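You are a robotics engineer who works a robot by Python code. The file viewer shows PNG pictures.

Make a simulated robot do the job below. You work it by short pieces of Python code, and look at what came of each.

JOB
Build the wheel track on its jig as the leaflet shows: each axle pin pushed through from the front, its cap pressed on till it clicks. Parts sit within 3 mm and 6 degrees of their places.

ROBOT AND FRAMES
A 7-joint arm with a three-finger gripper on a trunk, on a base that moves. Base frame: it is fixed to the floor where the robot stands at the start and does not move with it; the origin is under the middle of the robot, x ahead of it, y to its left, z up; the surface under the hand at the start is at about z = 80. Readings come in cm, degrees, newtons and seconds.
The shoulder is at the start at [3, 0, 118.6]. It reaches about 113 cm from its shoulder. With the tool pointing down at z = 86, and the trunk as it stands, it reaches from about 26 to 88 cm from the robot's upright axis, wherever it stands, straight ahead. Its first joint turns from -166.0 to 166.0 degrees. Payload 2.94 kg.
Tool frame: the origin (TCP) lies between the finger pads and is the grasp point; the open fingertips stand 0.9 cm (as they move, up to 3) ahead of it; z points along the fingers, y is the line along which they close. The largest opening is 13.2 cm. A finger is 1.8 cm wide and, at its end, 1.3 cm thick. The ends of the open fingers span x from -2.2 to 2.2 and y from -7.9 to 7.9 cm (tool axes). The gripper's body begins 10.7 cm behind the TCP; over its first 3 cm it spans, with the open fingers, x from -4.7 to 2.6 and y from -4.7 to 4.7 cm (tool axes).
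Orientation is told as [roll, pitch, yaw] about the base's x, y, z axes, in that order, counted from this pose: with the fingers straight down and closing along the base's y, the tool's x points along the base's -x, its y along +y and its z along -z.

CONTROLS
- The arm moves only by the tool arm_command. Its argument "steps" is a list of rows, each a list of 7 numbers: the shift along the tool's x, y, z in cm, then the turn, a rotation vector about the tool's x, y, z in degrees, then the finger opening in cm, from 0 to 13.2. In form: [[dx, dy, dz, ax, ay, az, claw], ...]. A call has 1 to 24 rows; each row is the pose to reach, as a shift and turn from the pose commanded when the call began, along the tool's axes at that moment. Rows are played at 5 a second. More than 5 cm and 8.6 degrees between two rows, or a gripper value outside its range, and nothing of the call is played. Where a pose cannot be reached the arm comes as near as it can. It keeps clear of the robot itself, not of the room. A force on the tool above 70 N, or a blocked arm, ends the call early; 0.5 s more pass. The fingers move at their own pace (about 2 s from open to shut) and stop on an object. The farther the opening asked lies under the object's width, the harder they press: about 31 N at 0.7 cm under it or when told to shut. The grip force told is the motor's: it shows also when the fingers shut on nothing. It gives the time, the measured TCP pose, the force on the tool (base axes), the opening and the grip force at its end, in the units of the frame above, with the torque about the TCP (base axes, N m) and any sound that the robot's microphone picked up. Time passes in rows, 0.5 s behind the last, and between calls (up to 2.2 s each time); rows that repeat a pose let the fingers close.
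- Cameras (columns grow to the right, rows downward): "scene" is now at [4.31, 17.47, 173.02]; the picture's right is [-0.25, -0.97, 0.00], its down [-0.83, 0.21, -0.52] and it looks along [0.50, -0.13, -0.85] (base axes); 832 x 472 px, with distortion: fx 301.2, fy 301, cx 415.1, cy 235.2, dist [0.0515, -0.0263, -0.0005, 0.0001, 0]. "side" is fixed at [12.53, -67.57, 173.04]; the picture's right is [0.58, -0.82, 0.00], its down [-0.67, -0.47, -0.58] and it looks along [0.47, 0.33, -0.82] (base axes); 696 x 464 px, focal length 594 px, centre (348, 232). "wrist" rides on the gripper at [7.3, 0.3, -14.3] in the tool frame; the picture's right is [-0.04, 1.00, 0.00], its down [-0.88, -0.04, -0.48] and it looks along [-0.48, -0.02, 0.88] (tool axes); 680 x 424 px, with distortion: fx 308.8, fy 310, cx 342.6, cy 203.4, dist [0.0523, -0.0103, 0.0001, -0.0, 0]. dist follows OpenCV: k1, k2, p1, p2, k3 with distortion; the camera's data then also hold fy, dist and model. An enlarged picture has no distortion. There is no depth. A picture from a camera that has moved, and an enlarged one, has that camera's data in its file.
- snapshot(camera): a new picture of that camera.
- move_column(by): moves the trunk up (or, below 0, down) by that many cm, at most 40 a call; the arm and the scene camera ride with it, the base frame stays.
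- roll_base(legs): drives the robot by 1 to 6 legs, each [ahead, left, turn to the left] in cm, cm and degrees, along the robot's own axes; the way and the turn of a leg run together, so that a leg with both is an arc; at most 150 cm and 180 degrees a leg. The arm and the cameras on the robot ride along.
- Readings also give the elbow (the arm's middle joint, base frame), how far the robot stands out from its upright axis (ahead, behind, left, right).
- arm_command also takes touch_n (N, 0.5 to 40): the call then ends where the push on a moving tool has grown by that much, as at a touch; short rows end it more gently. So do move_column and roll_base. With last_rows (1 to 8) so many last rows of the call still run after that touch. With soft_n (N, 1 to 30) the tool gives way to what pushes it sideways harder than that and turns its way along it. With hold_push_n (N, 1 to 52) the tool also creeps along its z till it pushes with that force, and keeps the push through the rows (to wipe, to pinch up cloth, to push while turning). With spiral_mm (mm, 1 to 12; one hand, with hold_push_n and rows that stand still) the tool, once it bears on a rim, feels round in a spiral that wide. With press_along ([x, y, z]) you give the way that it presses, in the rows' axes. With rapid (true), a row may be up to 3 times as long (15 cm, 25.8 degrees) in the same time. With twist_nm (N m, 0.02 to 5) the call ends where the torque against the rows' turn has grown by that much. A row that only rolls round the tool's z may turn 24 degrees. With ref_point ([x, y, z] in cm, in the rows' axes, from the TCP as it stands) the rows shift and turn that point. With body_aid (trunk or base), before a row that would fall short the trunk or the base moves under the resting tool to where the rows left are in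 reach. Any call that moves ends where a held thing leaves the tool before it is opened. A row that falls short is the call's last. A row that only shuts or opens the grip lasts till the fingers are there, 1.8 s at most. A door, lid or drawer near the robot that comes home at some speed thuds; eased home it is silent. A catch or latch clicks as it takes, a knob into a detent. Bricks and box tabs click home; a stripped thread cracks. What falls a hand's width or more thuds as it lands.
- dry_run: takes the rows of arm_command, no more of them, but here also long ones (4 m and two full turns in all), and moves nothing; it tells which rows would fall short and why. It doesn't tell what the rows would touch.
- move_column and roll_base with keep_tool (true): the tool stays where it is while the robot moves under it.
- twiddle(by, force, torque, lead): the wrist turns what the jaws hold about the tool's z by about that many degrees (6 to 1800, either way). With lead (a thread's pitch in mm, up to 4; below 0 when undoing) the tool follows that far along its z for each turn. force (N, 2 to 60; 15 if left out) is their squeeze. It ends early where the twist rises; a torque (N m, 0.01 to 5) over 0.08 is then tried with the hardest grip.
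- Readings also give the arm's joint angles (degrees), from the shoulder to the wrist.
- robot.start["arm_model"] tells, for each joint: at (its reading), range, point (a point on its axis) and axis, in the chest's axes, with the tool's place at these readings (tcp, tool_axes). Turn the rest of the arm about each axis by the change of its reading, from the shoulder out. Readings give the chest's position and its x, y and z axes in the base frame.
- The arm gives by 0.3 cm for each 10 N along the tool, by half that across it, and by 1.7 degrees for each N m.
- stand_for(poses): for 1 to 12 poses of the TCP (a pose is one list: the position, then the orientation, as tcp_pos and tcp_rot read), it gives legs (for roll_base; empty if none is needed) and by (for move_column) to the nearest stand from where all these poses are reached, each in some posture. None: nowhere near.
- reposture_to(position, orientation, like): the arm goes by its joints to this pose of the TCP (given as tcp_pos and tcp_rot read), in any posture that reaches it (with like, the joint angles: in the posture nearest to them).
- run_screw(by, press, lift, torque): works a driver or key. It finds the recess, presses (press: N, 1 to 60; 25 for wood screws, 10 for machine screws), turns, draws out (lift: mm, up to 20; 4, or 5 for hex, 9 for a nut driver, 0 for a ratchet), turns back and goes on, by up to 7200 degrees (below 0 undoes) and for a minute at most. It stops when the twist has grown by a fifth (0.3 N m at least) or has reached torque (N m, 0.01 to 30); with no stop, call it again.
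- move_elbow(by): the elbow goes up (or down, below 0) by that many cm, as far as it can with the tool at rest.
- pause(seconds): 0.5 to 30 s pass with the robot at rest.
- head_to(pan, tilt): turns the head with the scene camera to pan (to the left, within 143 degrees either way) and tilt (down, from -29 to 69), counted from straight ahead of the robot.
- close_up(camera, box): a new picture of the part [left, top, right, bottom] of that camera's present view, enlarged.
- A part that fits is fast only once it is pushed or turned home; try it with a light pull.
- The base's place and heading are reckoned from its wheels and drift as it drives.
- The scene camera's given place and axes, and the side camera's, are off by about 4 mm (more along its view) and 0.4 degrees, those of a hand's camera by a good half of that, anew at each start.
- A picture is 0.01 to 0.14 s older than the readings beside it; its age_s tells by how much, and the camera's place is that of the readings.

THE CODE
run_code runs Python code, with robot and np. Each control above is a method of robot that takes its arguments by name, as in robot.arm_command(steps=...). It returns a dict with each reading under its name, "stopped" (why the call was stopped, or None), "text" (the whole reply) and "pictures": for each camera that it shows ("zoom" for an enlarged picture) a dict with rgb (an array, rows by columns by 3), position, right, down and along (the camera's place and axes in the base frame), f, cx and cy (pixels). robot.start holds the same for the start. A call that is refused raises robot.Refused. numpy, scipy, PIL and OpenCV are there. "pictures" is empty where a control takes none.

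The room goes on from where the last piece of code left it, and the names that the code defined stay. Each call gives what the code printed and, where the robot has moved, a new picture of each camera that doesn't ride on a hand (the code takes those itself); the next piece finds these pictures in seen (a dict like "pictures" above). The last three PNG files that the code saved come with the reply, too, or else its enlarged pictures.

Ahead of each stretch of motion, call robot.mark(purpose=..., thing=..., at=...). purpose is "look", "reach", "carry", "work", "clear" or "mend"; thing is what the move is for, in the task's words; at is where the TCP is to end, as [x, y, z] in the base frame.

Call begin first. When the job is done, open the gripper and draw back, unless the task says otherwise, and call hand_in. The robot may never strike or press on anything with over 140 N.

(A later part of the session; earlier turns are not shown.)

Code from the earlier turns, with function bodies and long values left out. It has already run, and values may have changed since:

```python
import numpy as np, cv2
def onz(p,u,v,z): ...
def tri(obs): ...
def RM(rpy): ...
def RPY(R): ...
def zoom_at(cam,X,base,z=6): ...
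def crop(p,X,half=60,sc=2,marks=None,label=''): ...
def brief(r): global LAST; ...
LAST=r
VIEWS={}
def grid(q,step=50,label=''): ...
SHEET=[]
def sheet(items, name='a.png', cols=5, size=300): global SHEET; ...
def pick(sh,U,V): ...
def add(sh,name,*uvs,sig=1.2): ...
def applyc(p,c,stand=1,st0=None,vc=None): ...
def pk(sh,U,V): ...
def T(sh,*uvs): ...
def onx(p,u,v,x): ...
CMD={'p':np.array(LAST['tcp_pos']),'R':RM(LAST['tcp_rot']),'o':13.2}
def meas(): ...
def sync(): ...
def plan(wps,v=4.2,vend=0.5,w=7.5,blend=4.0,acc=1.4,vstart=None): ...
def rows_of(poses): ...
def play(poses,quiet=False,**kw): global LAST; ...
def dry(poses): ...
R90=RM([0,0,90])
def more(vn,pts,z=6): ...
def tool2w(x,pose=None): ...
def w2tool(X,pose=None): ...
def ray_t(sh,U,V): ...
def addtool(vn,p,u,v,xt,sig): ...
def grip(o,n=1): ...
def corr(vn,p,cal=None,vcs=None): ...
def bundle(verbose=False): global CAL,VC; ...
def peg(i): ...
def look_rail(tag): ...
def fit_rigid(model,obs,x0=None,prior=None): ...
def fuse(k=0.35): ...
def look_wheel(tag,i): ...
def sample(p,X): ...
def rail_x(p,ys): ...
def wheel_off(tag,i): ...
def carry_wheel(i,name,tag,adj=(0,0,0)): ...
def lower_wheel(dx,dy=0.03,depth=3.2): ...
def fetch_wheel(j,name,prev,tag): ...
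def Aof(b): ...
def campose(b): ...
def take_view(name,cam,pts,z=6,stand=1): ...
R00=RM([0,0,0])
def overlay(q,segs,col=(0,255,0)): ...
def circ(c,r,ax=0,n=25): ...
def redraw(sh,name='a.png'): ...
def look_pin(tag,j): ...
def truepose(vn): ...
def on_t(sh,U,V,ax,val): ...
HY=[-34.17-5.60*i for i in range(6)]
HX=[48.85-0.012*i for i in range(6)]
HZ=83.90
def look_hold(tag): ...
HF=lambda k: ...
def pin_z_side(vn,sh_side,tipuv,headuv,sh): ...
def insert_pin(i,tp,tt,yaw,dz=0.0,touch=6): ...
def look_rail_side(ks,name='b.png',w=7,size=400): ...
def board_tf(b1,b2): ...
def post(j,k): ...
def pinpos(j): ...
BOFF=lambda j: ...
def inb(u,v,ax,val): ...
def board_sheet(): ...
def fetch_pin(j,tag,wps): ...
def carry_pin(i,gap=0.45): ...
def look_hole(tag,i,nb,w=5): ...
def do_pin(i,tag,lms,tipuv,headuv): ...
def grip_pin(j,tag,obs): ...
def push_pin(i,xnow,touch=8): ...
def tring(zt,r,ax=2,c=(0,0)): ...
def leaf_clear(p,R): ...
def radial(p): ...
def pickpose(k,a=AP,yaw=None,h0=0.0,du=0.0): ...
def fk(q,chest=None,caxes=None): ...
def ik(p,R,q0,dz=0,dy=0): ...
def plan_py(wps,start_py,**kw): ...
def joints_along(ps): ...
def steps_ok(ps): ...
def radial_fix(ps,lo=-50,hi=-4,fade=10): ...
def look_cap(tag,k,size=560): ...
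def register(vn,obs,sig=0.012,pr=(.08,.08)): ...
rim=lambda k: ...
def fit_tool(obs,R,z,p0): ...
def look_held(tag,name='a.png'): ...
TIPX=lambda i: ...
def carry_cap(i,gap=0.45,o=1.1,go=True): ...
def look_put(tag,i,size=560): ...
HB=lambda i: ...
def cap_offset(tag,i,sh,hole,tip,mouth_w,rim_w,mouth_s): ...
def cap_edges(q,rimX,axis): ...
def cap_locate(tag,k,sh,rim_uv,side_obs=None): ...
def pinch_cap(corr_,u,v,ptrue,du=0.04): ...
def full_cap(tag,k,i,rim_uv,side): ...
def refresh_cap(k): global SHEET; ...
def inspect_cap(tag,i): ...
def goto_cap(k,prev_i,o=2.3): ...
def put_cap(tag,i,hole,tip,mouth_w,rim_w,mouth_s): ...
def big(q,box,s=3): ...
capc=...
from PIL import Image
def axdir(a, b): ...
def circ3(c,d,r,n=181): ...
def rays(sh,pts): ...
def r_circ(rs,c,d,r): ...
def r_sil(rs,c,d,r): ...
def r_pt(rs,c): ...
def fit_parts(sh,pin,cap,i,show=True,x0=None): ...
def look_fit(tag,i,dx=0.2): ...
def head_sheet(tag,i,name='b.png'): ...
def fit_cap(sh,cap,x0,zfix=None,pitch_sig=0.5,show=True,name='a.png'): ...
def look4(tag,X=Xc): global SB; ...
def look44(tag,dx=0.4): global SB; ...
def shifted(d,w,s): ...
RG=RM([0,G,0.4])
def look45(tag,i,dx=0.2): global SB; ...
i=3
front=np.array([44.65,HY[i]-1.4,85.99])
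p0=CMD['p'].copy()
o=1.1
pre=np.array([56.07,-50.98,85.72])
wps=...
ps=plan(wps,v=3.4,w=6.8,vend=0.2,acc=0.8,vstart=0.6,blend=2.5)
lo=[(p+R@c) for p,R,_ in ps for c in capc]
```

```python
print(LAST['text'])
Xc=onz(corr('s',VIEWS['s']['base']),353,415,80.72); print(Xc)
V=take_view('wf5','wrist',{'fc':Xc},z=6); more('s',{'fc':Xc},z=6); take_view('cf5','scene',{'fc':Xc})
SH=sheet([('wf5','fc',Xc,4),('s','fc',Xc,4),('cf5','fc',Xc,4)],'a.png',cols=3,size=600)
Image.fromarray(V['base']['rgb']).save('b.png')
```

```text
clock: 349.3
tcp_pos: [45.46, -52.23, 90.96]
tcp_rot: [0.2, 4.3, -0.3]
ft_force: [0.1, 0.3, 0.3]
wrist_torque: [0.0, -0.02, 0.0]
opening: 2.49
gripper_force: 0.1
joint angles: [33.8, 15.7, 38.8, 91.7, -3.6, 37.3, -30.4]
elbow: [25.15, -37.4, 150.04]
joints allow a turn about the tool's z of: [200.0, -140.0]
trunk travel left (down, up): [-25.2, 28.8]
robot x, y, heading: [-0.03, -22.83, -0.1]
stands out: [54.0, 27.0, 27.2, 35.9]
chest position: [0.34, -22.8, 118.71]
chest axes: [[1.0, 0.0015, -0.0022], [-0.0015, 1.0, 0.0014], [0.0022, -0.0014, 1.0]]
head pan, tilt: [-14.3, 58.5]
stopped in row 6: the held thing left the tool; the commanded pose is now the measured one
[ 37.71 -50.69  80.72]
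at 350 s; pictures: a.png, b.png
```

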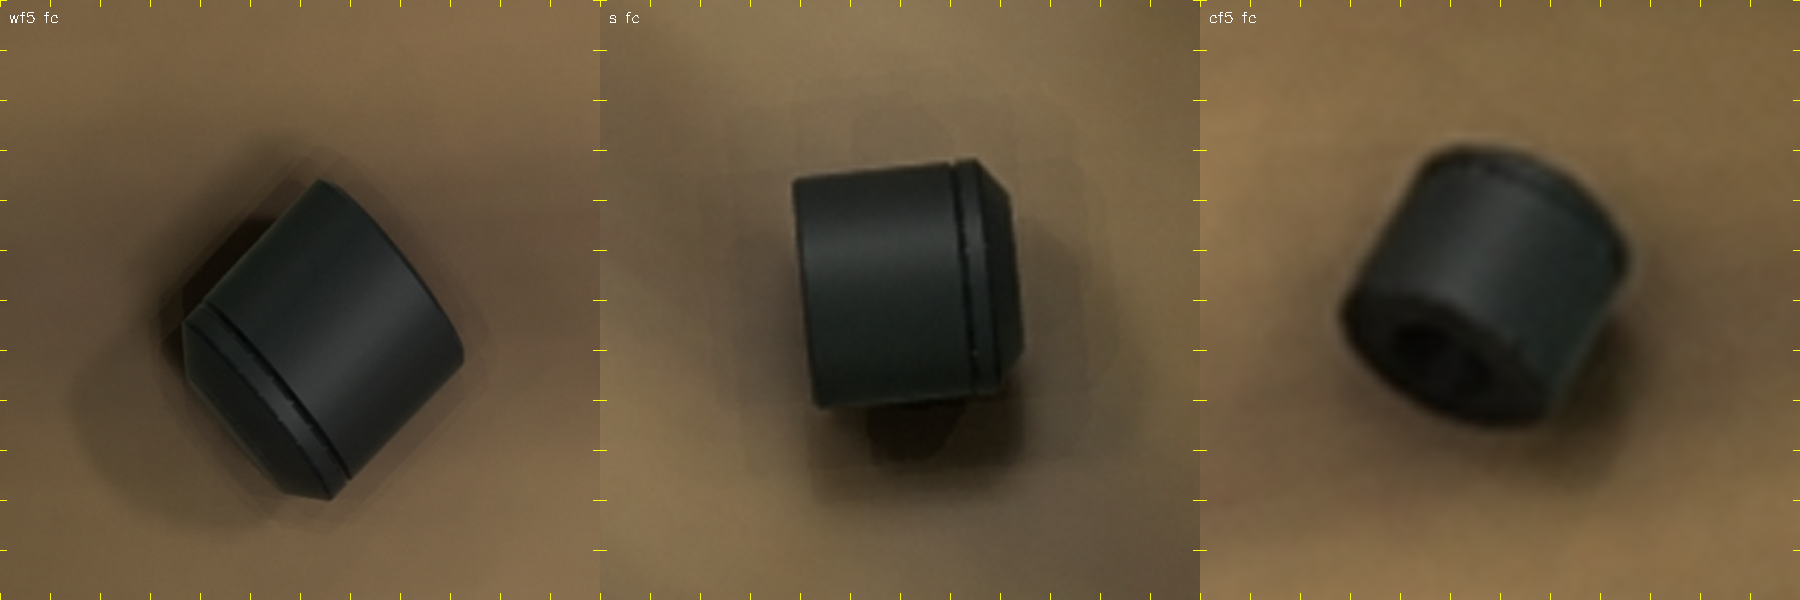

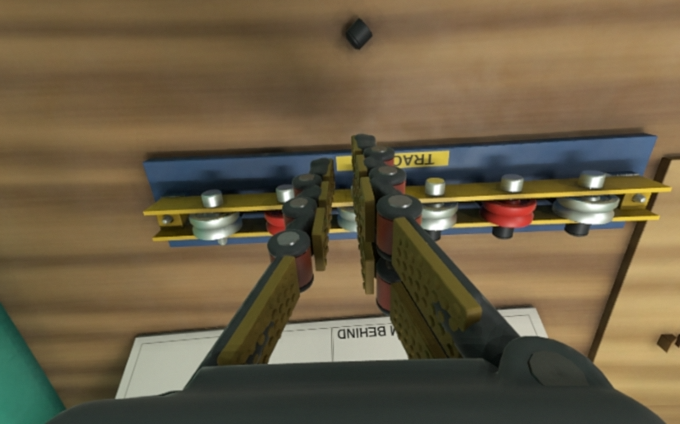

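```python
cap={'sil':[(300,200),(225,280),(445,382),(370,458),(815,177),(930,164),(835,407),(960,396),(1355,280),(1415,178),(1565,395),(1620,297)],'mouth':[(345,198),(400,255),(450,325),(795,215),(803,300),(812,390),(1340,320),(1380,378),(1450,417),(1520,428)],'groove':[(225,315),(280,375),(330,445),(957,200),(968,290),(975,370)]}
xc4=fit_cap(SH,cap,[37.2,-50.2,80.72,0,-45]); FALLEN=xc4.copy()
PX=lambda i:HX[i]+1.49
ZP=85.72
i=4; p0=CMD['p'].copy(); CMD['o']=2.49; o=6.4
tgt=np.array([PX(i),HY[i],ZP])
wps=[(tgt+[-0.4,0.3,4.6],RM([0,0,82]),o),(tgt+[0,0,3.4],R90,o),(tgt,R90,o)]
ps=plan(wps,v=3.0,w=7.9,vend=0.5,acc=1.2,vstart=1.5,blend=1.5)
for p,R,oo in ps: print(p,RPY(R),round(oo,1))
print(steps_ok(ps)); dry(ps); print(RPY(R90))
```

```text
mouth [37.463, -50.127, 80.67] pitch,yaw [  0.07 -49.33] rms 6.13 sd [0.003, 0.003, 0.011, 0.256, 0.279]
[ 45.67 -52.42  90.93] [0.33 4.12 3.6 ] 2.7
[ 46.05 -52.77  90.88] [ 0.54  3.78 10.62] 3.0
[ 46.47 -53.15  90.81] [ 0.72  3.37 18.42] 3.4
[ 46.89 -53.53  90.75] [ 0.84  2.94 26.21] 3.7
[ 47.31 -53.91  90.69] [ 0.9  2.5 34. ] 4.1
[ 47.73 -54.29  90.63] [ 0.9   2.06 41.79] 4.5
[ 48.14 -54.68  90.57] [ 0.85  1.62 49.57] 4.9
[ 48.56 -55.06  90.51] [ 0.73  1.19 57.36] 5.2
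[ 48.98 -55.44  90.45] [ 0.56  0.78 65.14] 5.6
[ 49.4  -55.82  90.39] [ 0.33  0.4  72.92] 6.0
[ 49.82 -56.2   90.27] [ 0.07  0.07 80.71] 6.3
[ 50.2  -56.5   89.26] [ 0.    0.   88.12] 6.4
[ 50.29 -56.57  87.54] [ 0.  0. 90.] 6.4
[ 50.29 -56.57  86.21] [ 0.  0. 90.] 6.4
[ 50.29 -56.57  85.72] [ 0.  0. 90.] 6.4
(np.float64(1.72), np.float64(7.8))
15 every row is in reach
[ 0.  0. 90.]
at 350 s; pictures: scene, side, a.png
```

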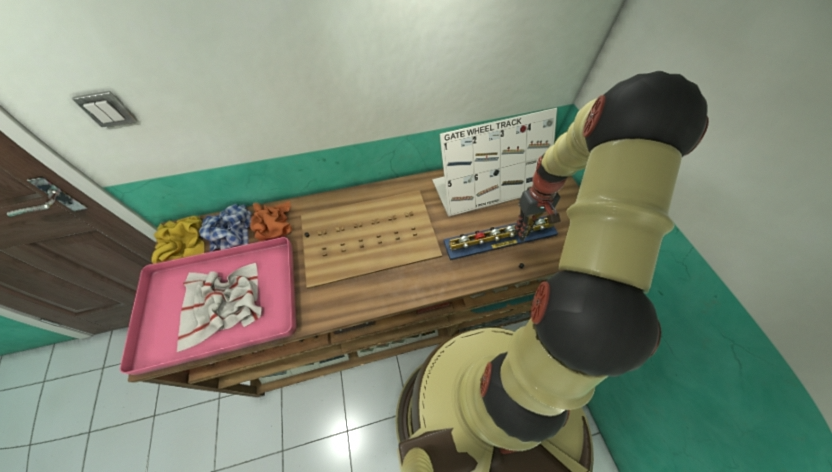

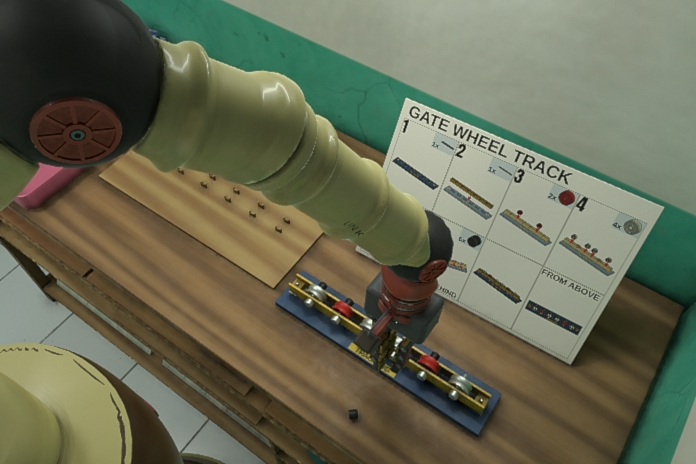

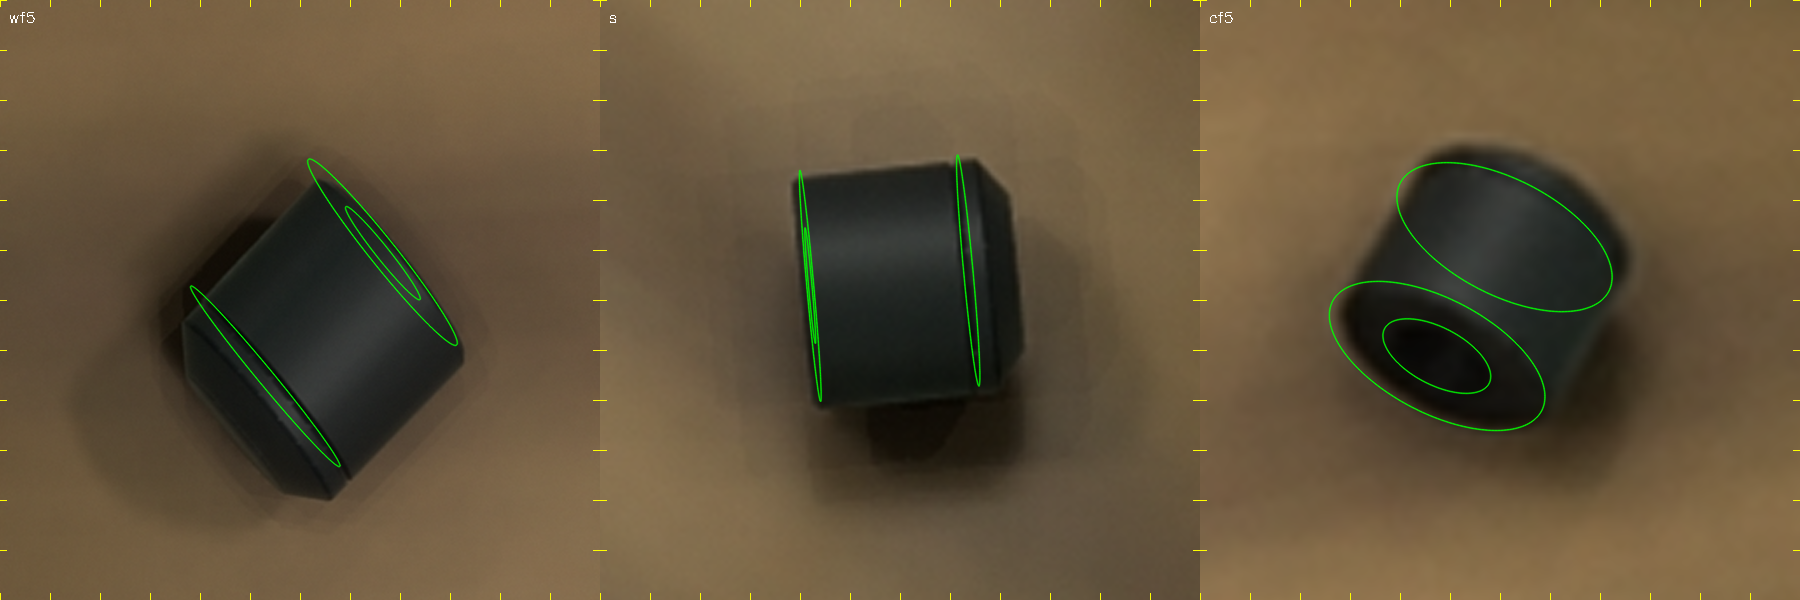

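```python
wps=[(tgt+[-0.4,0.3,4.6],RM([0,0,82]),o),(tgt+[0,0,3.6],R90,o),(tgt+[0,0,1.9],R90,o)]
ps=plan(wps,v=3.0,w=7.9,vend=0.6,acc=1.2,vstart=1.5,blend=1.5); print(steps_ok(ps))
robot.mark(purpose='reach',thing='cap',at=list(tgt))
r=play(ps)
def look_pinch(tag,i,w=9):
    X=np.array([PX(i),HY[i],HZ])
    V=take_view('wz'+tag,'wrist',{'all':X},z=2.4); more('s',{'alln':X},z=6); more('wz'+tag,{'head':HF(i)+[-.6,0,0],'cap':HB(i)+[.9,0,0]},z=6)
    print('cam pose',V['pos'],RPY(V['R']))
    sheet([('wz'+tag,'cap',HB(i)+[.9,0,0],3.4),('wz'+tag,'head',HF(i)+[-.6,0,0],3.4)],'b.png',cols=2,size=600); global SB; SB=SHEET
    return sheet([('wz'+tag,'all',X,w),('s','alln',X,w)],'a.png',cols=2,size=800)
SH=look_pinch('5a',4)
```

```text
(np.float64(1.13), np.float64(7.39))
t 353.5 pos [50.42, -56.43, 87.48] rot [0.1, -0.1, 90.0] F [0.2, 0.3, 0.4] T [0.02, -0.02, -0.02] op 6.4 gf 0.1 | None ["joints allow a turn about the tool's z of: [290.0, -40.0]"]
   n 15 err [ 0.13  0.14 -0.14] [0.1 0.1 0. ] J [35.7, 24.4, 36.8, 84.0, 0.1, 34.6, -125.7]
cam pose [ 50.58 -56.46  87.55] [ 0.07 -0.13 90.05]
at 353 s; pictures: scene, side, b.png, a.png
```

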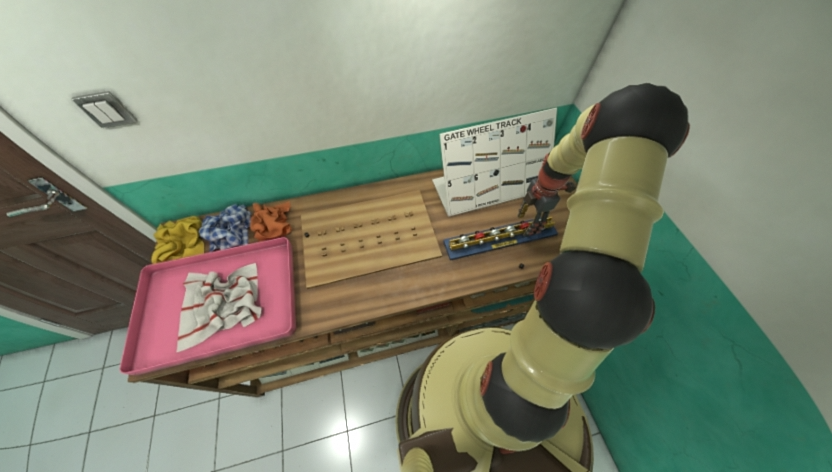

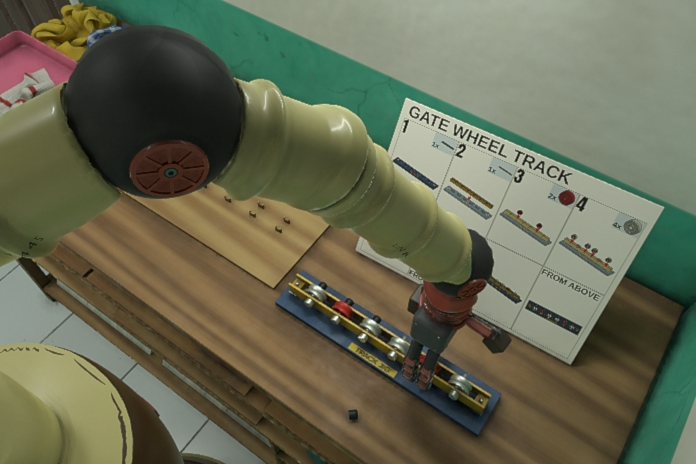

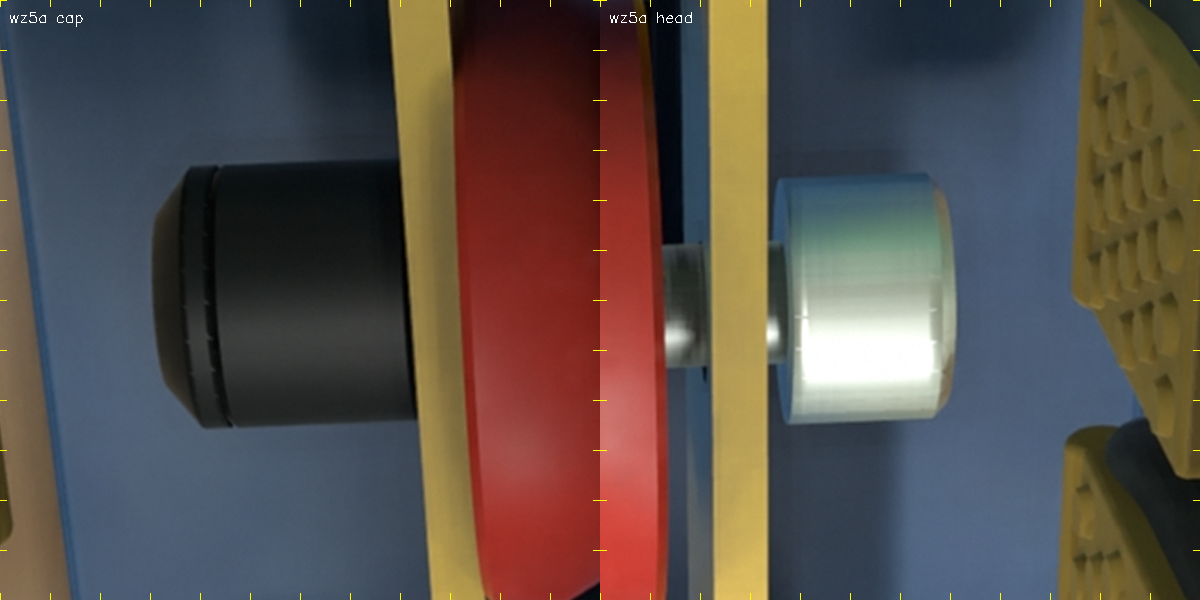

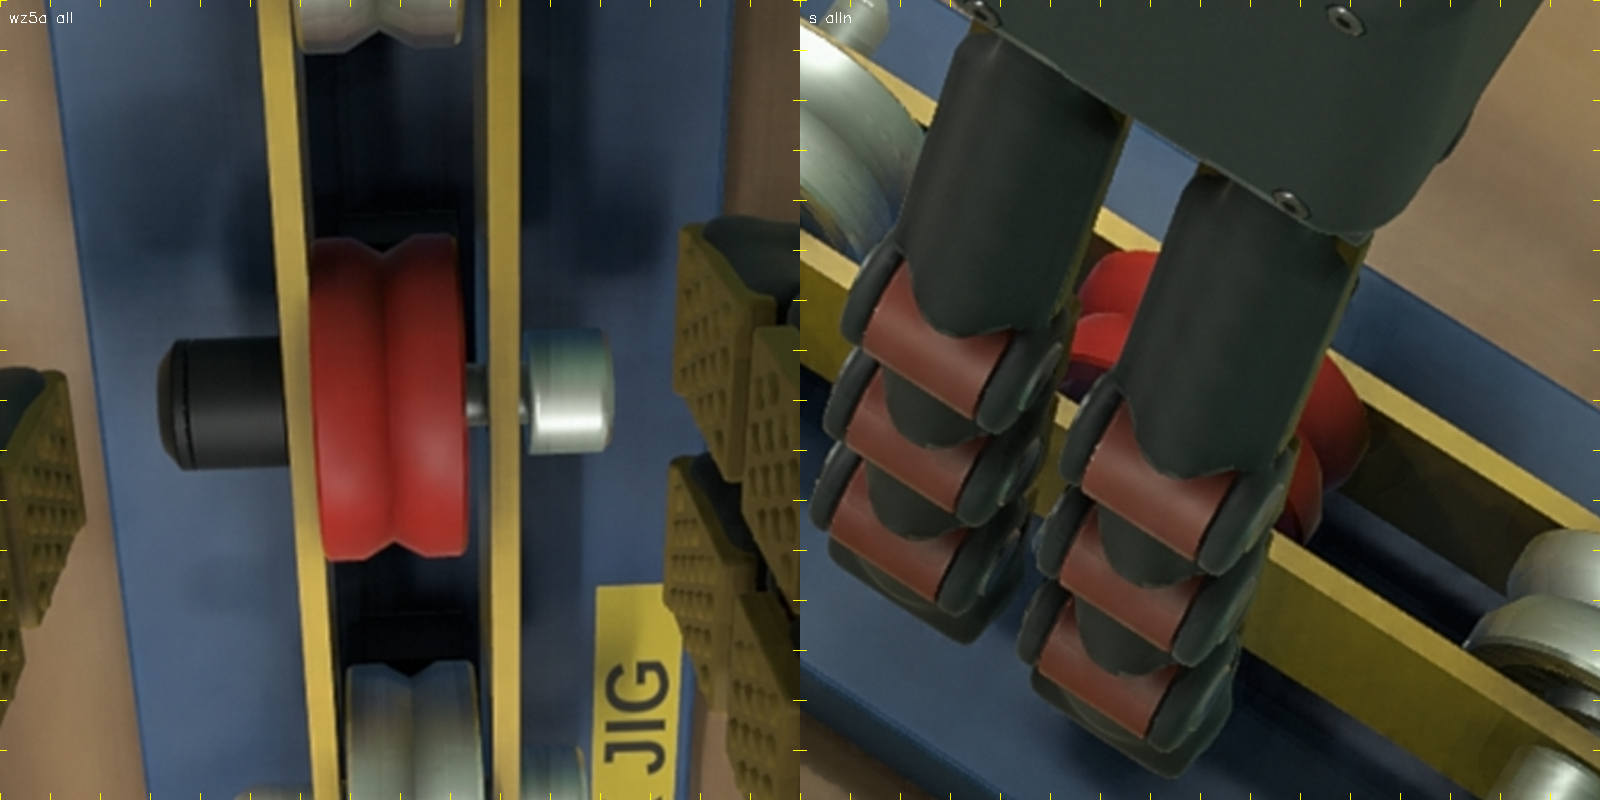

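```python
tp=register('wz5a',[(np.array([HX[4]-1.0,HY[4],83.85]),(SB,932,296)),(np.array([HX[4]+2.49+0.12+1.06,HY[4],83.85]),(SB,225,296))],sig=0.03,pr=(.12,.07)); off=tp[0]-CMD['p']; print(tp[0],RPY(tp[1]),off)
print('pad tips in tool',on_t(SH,674,393,1,3.2),on_t(SH,670,462,1,3.2),on_t(SH,65,375,1,-3.2),on_t(SH,86,520,1,-3.2))
print('pad gap mid (z_t 2.6)',on_t(SH,674,393,2,2.6),on_t(SH,670,462,2,2.6),on_t(SH,65,375,2,2.6),on_t(SH,86,520,2,2.6))
```

```text
reg [-0.17 -0.02  0.08 -0.    0.    0.01] res [0.03 0.02]
[ 50.41 -56.48  87.63] [ 0.08 -0.13 90.06] [0.11 0.09 0.01]
pad tips in tool [0.43 3.2  2.73] [-0.4   3.2   2.79] [ 1.02 -3.2   2.48] [-0.68 -3.2   2.53]
pad gap mid (z_t 2.6) [0.48 3.18 2.6 ] [-0.31  3.17  2.6 ] [ 0.98 -3.22  2.6 ] [-0.71 -3.22  2.6 ]
at 353 s; pictures: none, as the robot has not moved
```

```python
POFF2=np.array([-0.11,-0.04,0.0])
t=tgt+POFF2
robot.mark(purpose='work',thing='cap',at=list(tgt))
r=play([(t+[0,0,1.2],R90,6.3),(t+[0,0,0.4],R90,6.1),(t,R90,5.8),(t,R90,4.0),(t,R90,4.0),(t,R90,4.0)])
SH=look_pinch('5b',4)
```

```text
t 359.9 pos [50.41, -56.52, 85.69] rot [0.2, 0.2, 90.0] F [2.7, 0.1, 1.5] T [0.0, -0.05, 0.0] op 4.84 gf 22.6 | None ['mean force: [2.01, 0.68, 1.52]', "joints allow a turn about the tool's z of: [290.0, -40.0]", 'heard: snap']
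   n 6 err [ 0.23  0.09 -0.03] [-0.2  0.2 -0. ] J [35.7, 26.0, 37.6, 83.4, -0.4, 32.8, -125.4]
cam pose [ 50.33 -56.51  85.66] [ 0.14  0.17 89.97]
at 360 s; pictures: scene, side, b.png, a.png
```

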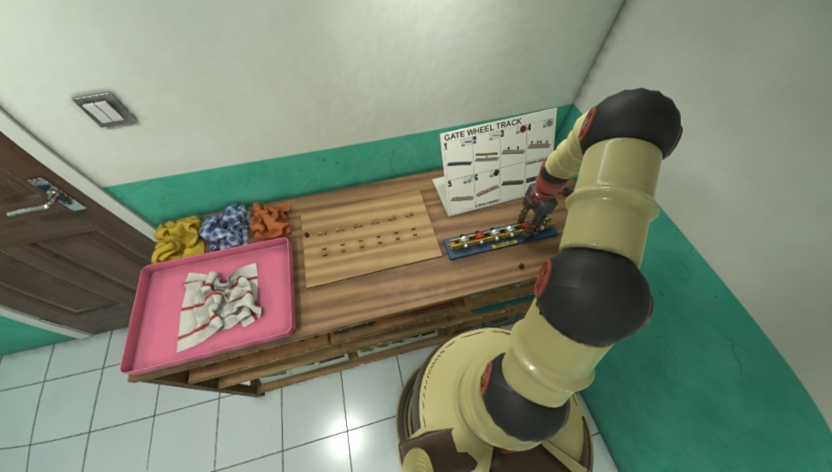

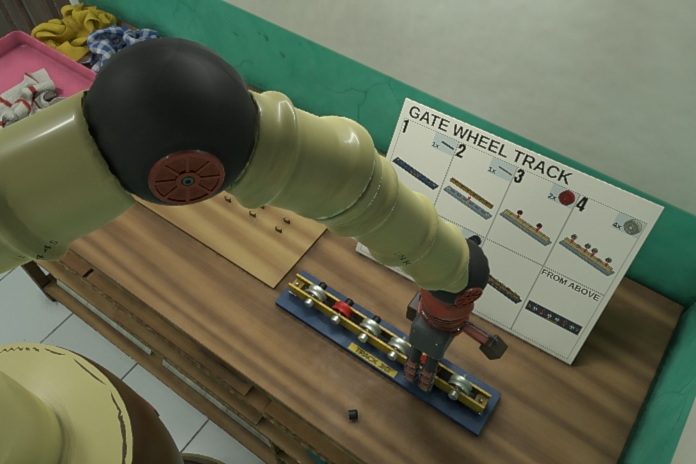

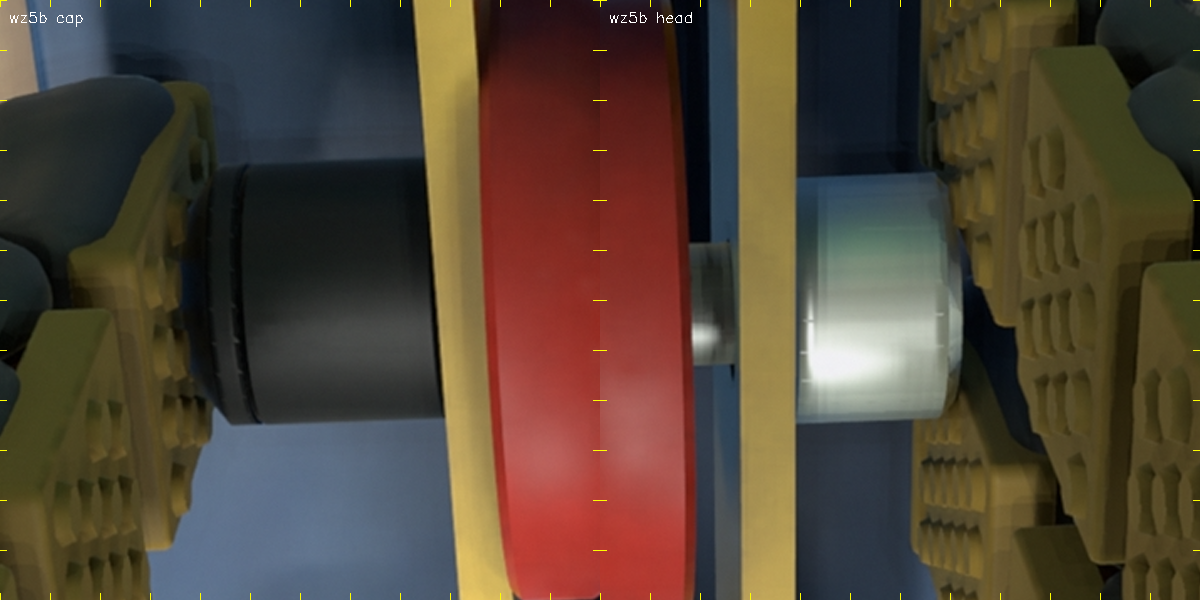

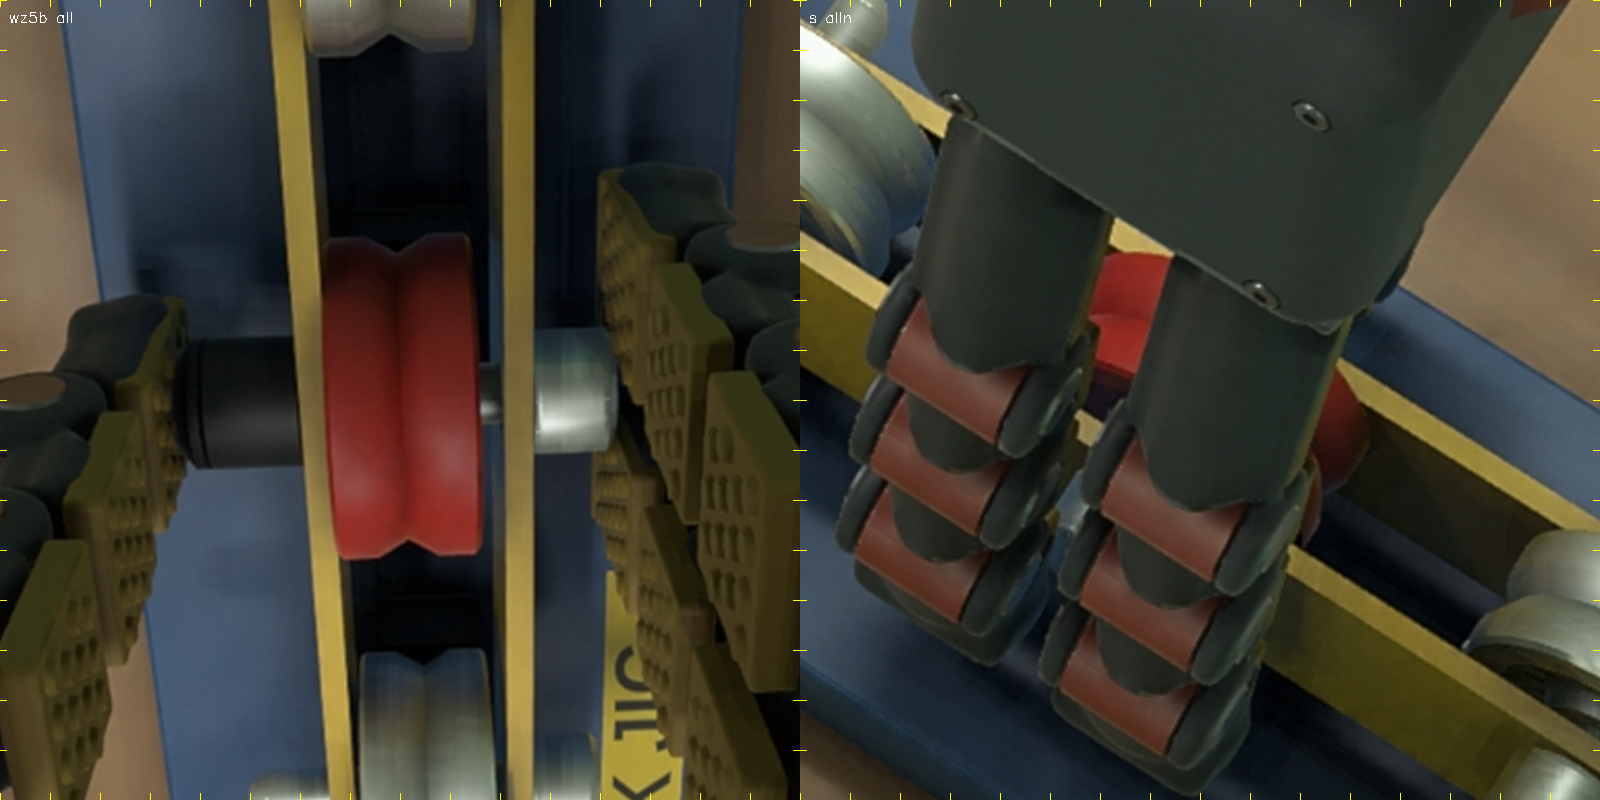

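```python
def slide_to(i,o=6.8,dx=0.0,dy=0.0):
    p0=CMD['p'].copy(); t=np.array([PX(i)+dx,HY[i]+dy,ZP])+POFF2
    if CMD['o']<5.5:
        robot.mark(purpose='clear',thing='cap',at=list(p0)); play([(p0,R90,o)],quiet=True)
    robot.mark(purpose='reach',thing='cap',at=[PX(i),HY[i],ZP])
    ps=plan([(t,R90,o)],v=3.0,vend=0.7,acc=1.0,vstart=0.9); return play(ps)
r=slide_to(2,dx=0.04)
SH=look_pinch('3a',2)
```

```text
t 363.3 pos [50.47, -45.3, 85.49] rot [0.2, 0.2, 90.0] F [-0.3, -0.2, 0.2] T [0.03, 0.03, 0.01] op 6.76 gf 0.1 | None ["joints allow a turn about the tool's z of: [280.0, -50.0]"]
   n 7 err [ 0.22  0.11 -0.23] [-0.2  0.2 -0. ] J [25.6, 19.6, 41.0, 91.4, -0.5, 27.8, -115.1]
cam pose [ 50.44 -45.36  85.54] [ 0.13  0.27 89.96]
at 363 s; pictures: scene, side, b.png, a.png
```

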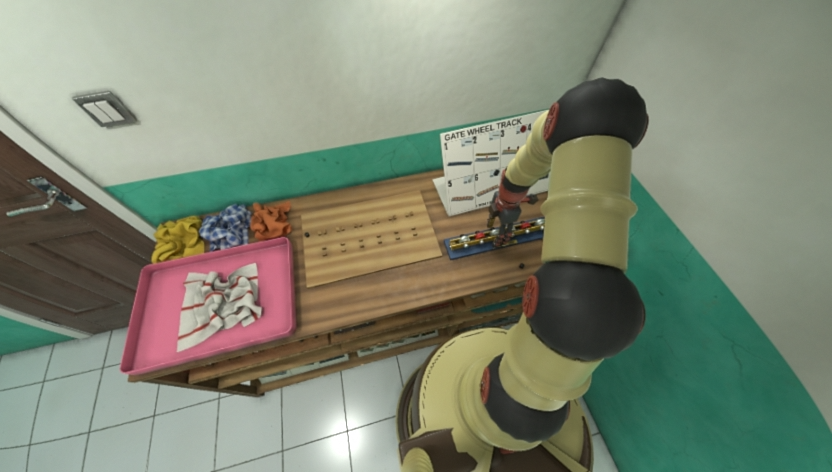

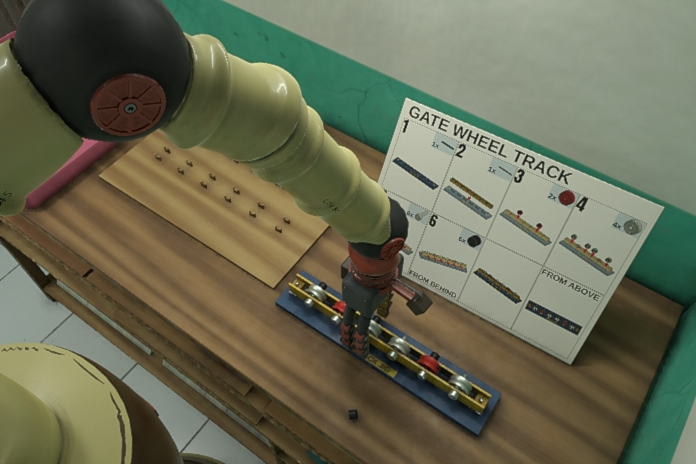

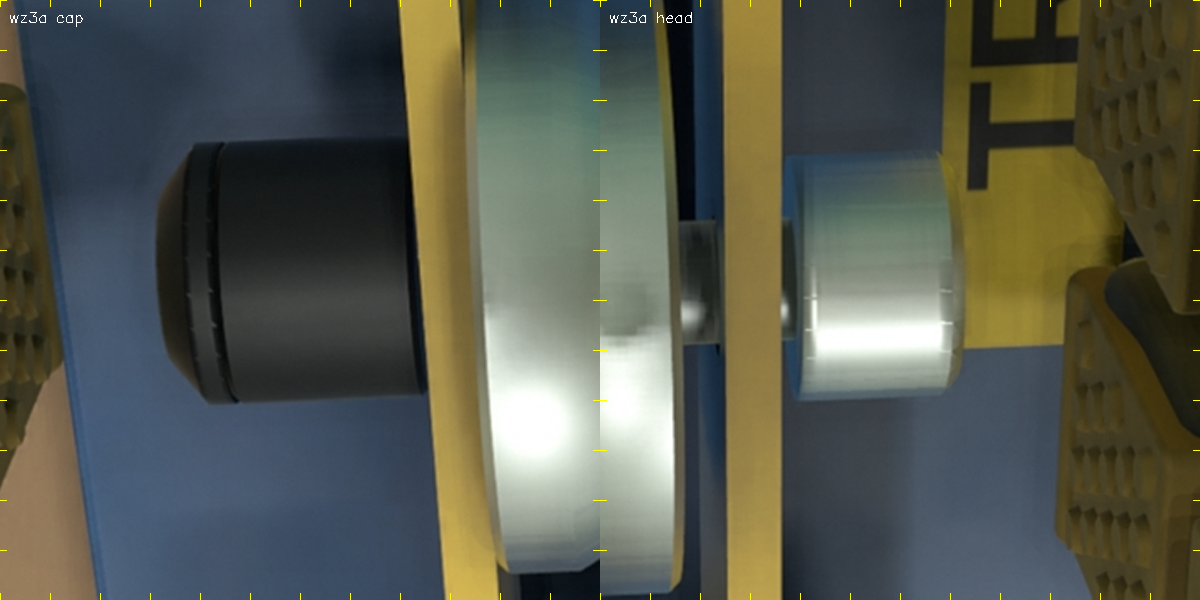

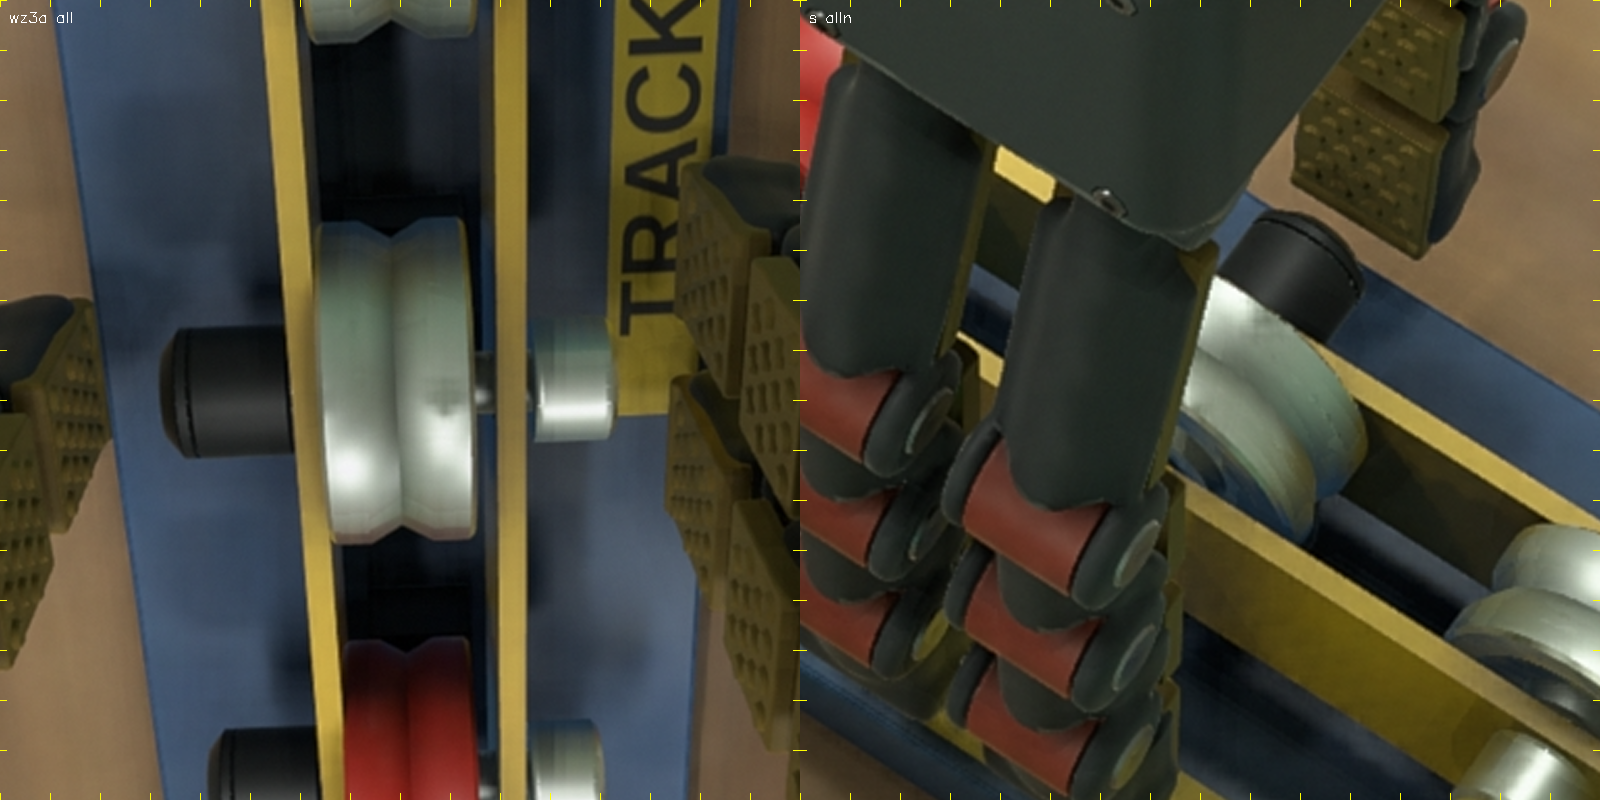

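```python
def pinch_here(tag,i,head_uv,groove_uv,back=0.15):
    tp=register('wz'+tag,[(np.array([HX[i]-0.85-back,HY[i],83.85]),(SB,*head_uv)),(np.array([HX[i]+2.49+0.27-back+1.06,HY[i],83.85]),(SB,*groove_uv))],sig=0.03,pr=(.12,.07))
    d=np.array([PX(i)+0.04,HY[i]+0.02,85.68])-tp[0]; print('true',tp[0],'shift',d); assert np.abs(d).max()<0.45
    t=CMD['p']+d
    robot.mark(purpose='work',thing='cap',at=[PX(i),HY[i],ZP])
    r=play([(t,R90,5.7),(t,R90,3.9)])
    return r
r=pinch_here('3a',2,(942,274),(228,272))
SH=look_pinch('3b',2)
```

```text
reg [-0.14  0.11  0.08  0.   -0.    0.01] res [0.02 0.02]
true [ 50.3  -45.25  85.62] shift [ 0.06 -0.1   0.06]
t 368.5 pos [50.45, -45.34, 85.59] rot [0.0, 0.2, 90.1] F [-3.9, -0.3, 3.9] T [0.02, 0.01, -0.02] op 4.84 gf 27.4 | None ["joints allow a turn about the tool's z of: [280.0, -50.0]", 'heard: snap']
   n 2 err [ 0.15  0.17 -0.19] [-0.2 -0.   0.1] J [25.8, 19.6, 40.9, 91.3, -0.3, 27.8, -115.5]
cam pose [ 50.51 -45.4   85.65] [-0.06  0.26 89.99]
at 369 s; pictures: scene, side, b.png, a.png
```

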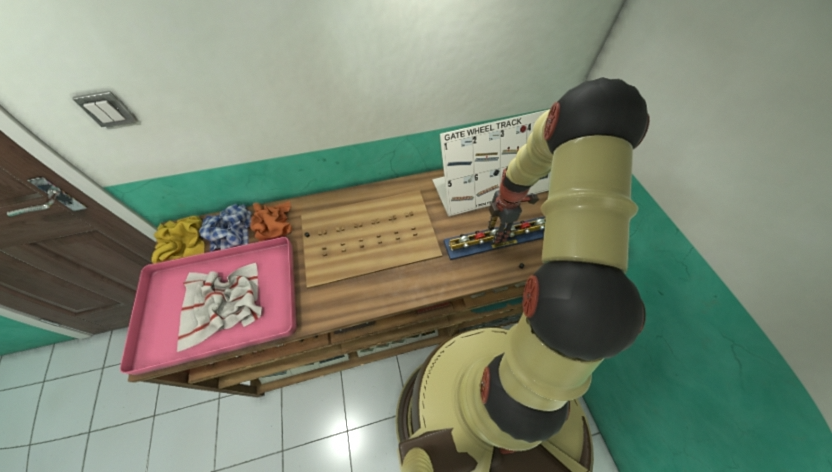

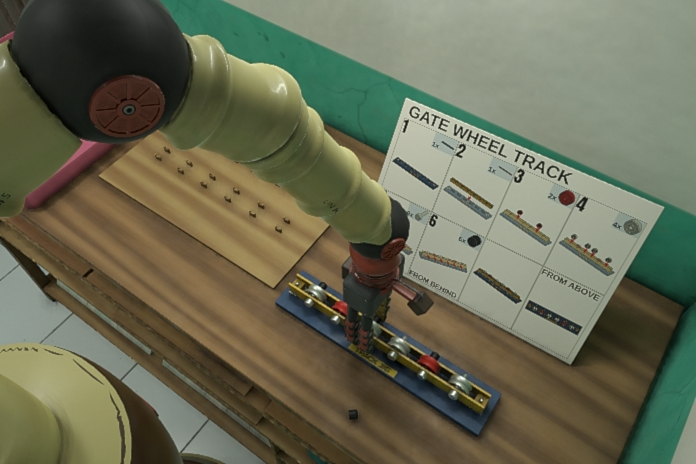

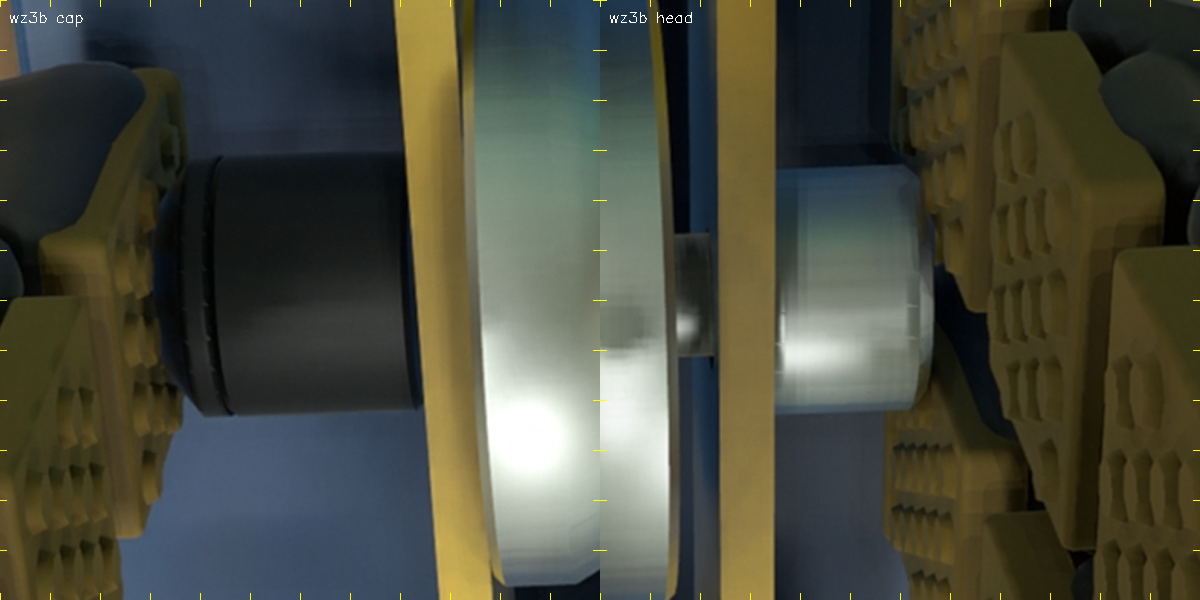

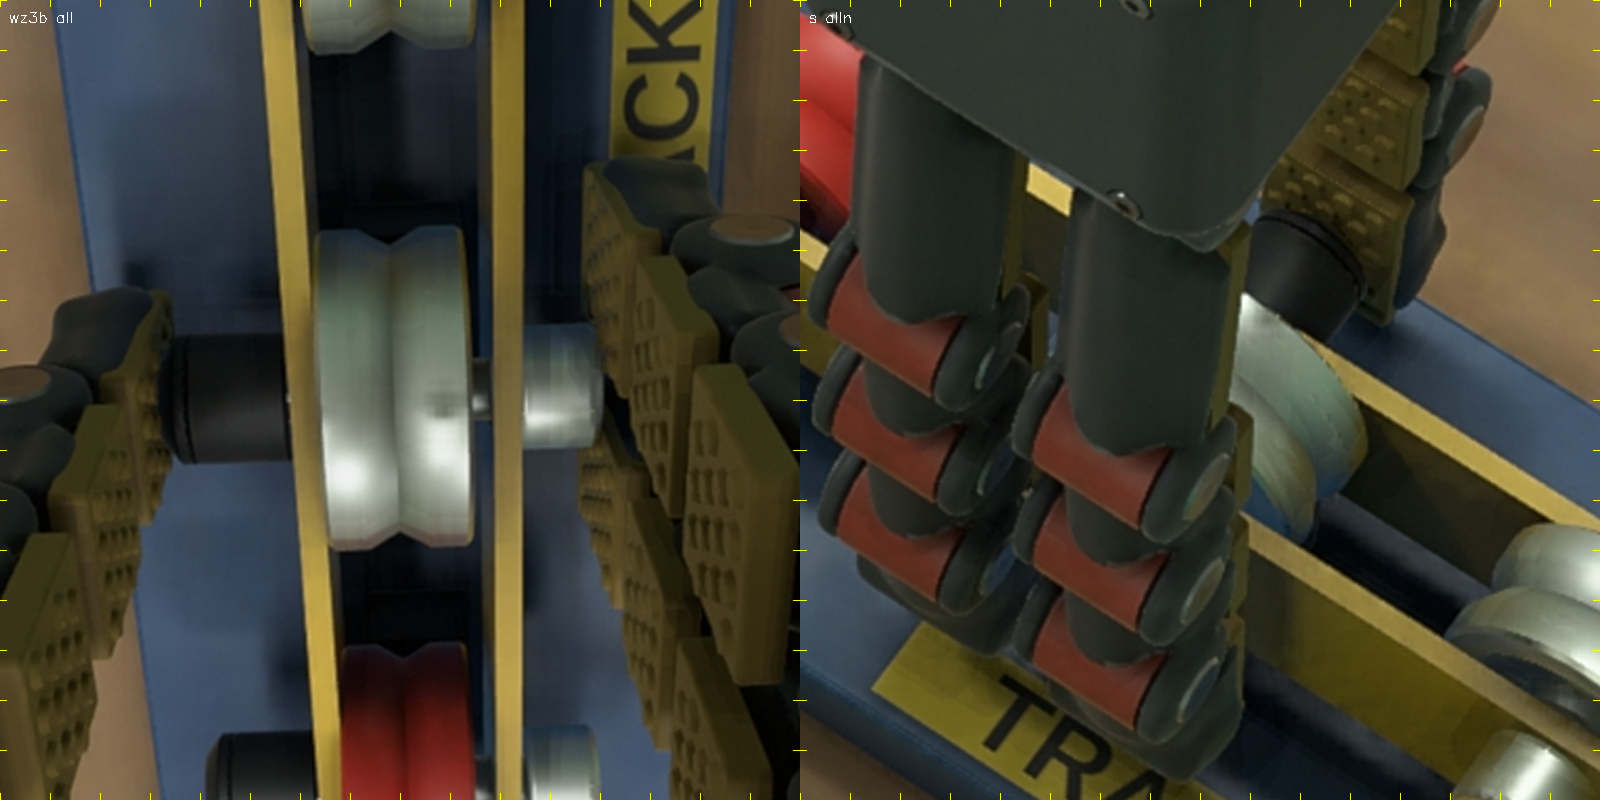

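```python
def slide_pinch(i,o=6.6,coff=(-0.05,-0.12,85.8)):
    p0=CMD['p'].copy(); t=np.array([PX(i)+coff[0],HY[i]+coff[1],coff[2]])
    robot.mark(purpose='clear',thing='cap',at=list(p0)); play([(p0,R90,o)],quiet=True)
    robot.mark(purpose='reach',thing='cap',at=[PX(i),HY[i],ZP])
    ps=plan([(t,R90,o)],v=3.0,vend=0.6,acc=1.0,vstart=0.9); ps[-1]=(ps[-1][0],R90,6.0); r=play(ps,quiet=True); print('at',r['tcp_pos'],r['ft_force'])
    assert abs(r['tcp_pos'][1]-HY[i])<0.3 and abs(r['tcp_pos'][0]-PX(i)-0.1)<0.35
    robot.mark(purpose='work',thing='cap',at=[PX(i),HY[i],ZP])
    return play([(t,R90,3.9)])
r=slide_pinch(1)
SH=look_pinch('2b',1)
```

```text
at [50.47, -39.82, 85.64] [-0.1, -0.3, 0.3]
t 378.1 pos [50.46, -39.78, 85.76] rot [0.2, 0.0, 90.1] F [-1.8, 1.1, 5.8] T [0.0, 0.03, 0.01] op 4.84 gf 28.0 | None ['mean force: [-0.07, -0.01, 1.0]', "joints allow a turn about the tool's z of: [280.0, -60.0]", 'heard: snap']
   n 1 err [ 0.18  0.11 -0.04] [-0.   0.2  0.1] J [20.2, 17.3, 42.1, 94.4, 0.2, 26.1, -110.3]
cam pose [ 50.28 -39.76  85.77] [ 0.   -0.09 89.94]
at 379 s; pictures: scene, side, b.png, a.png
```

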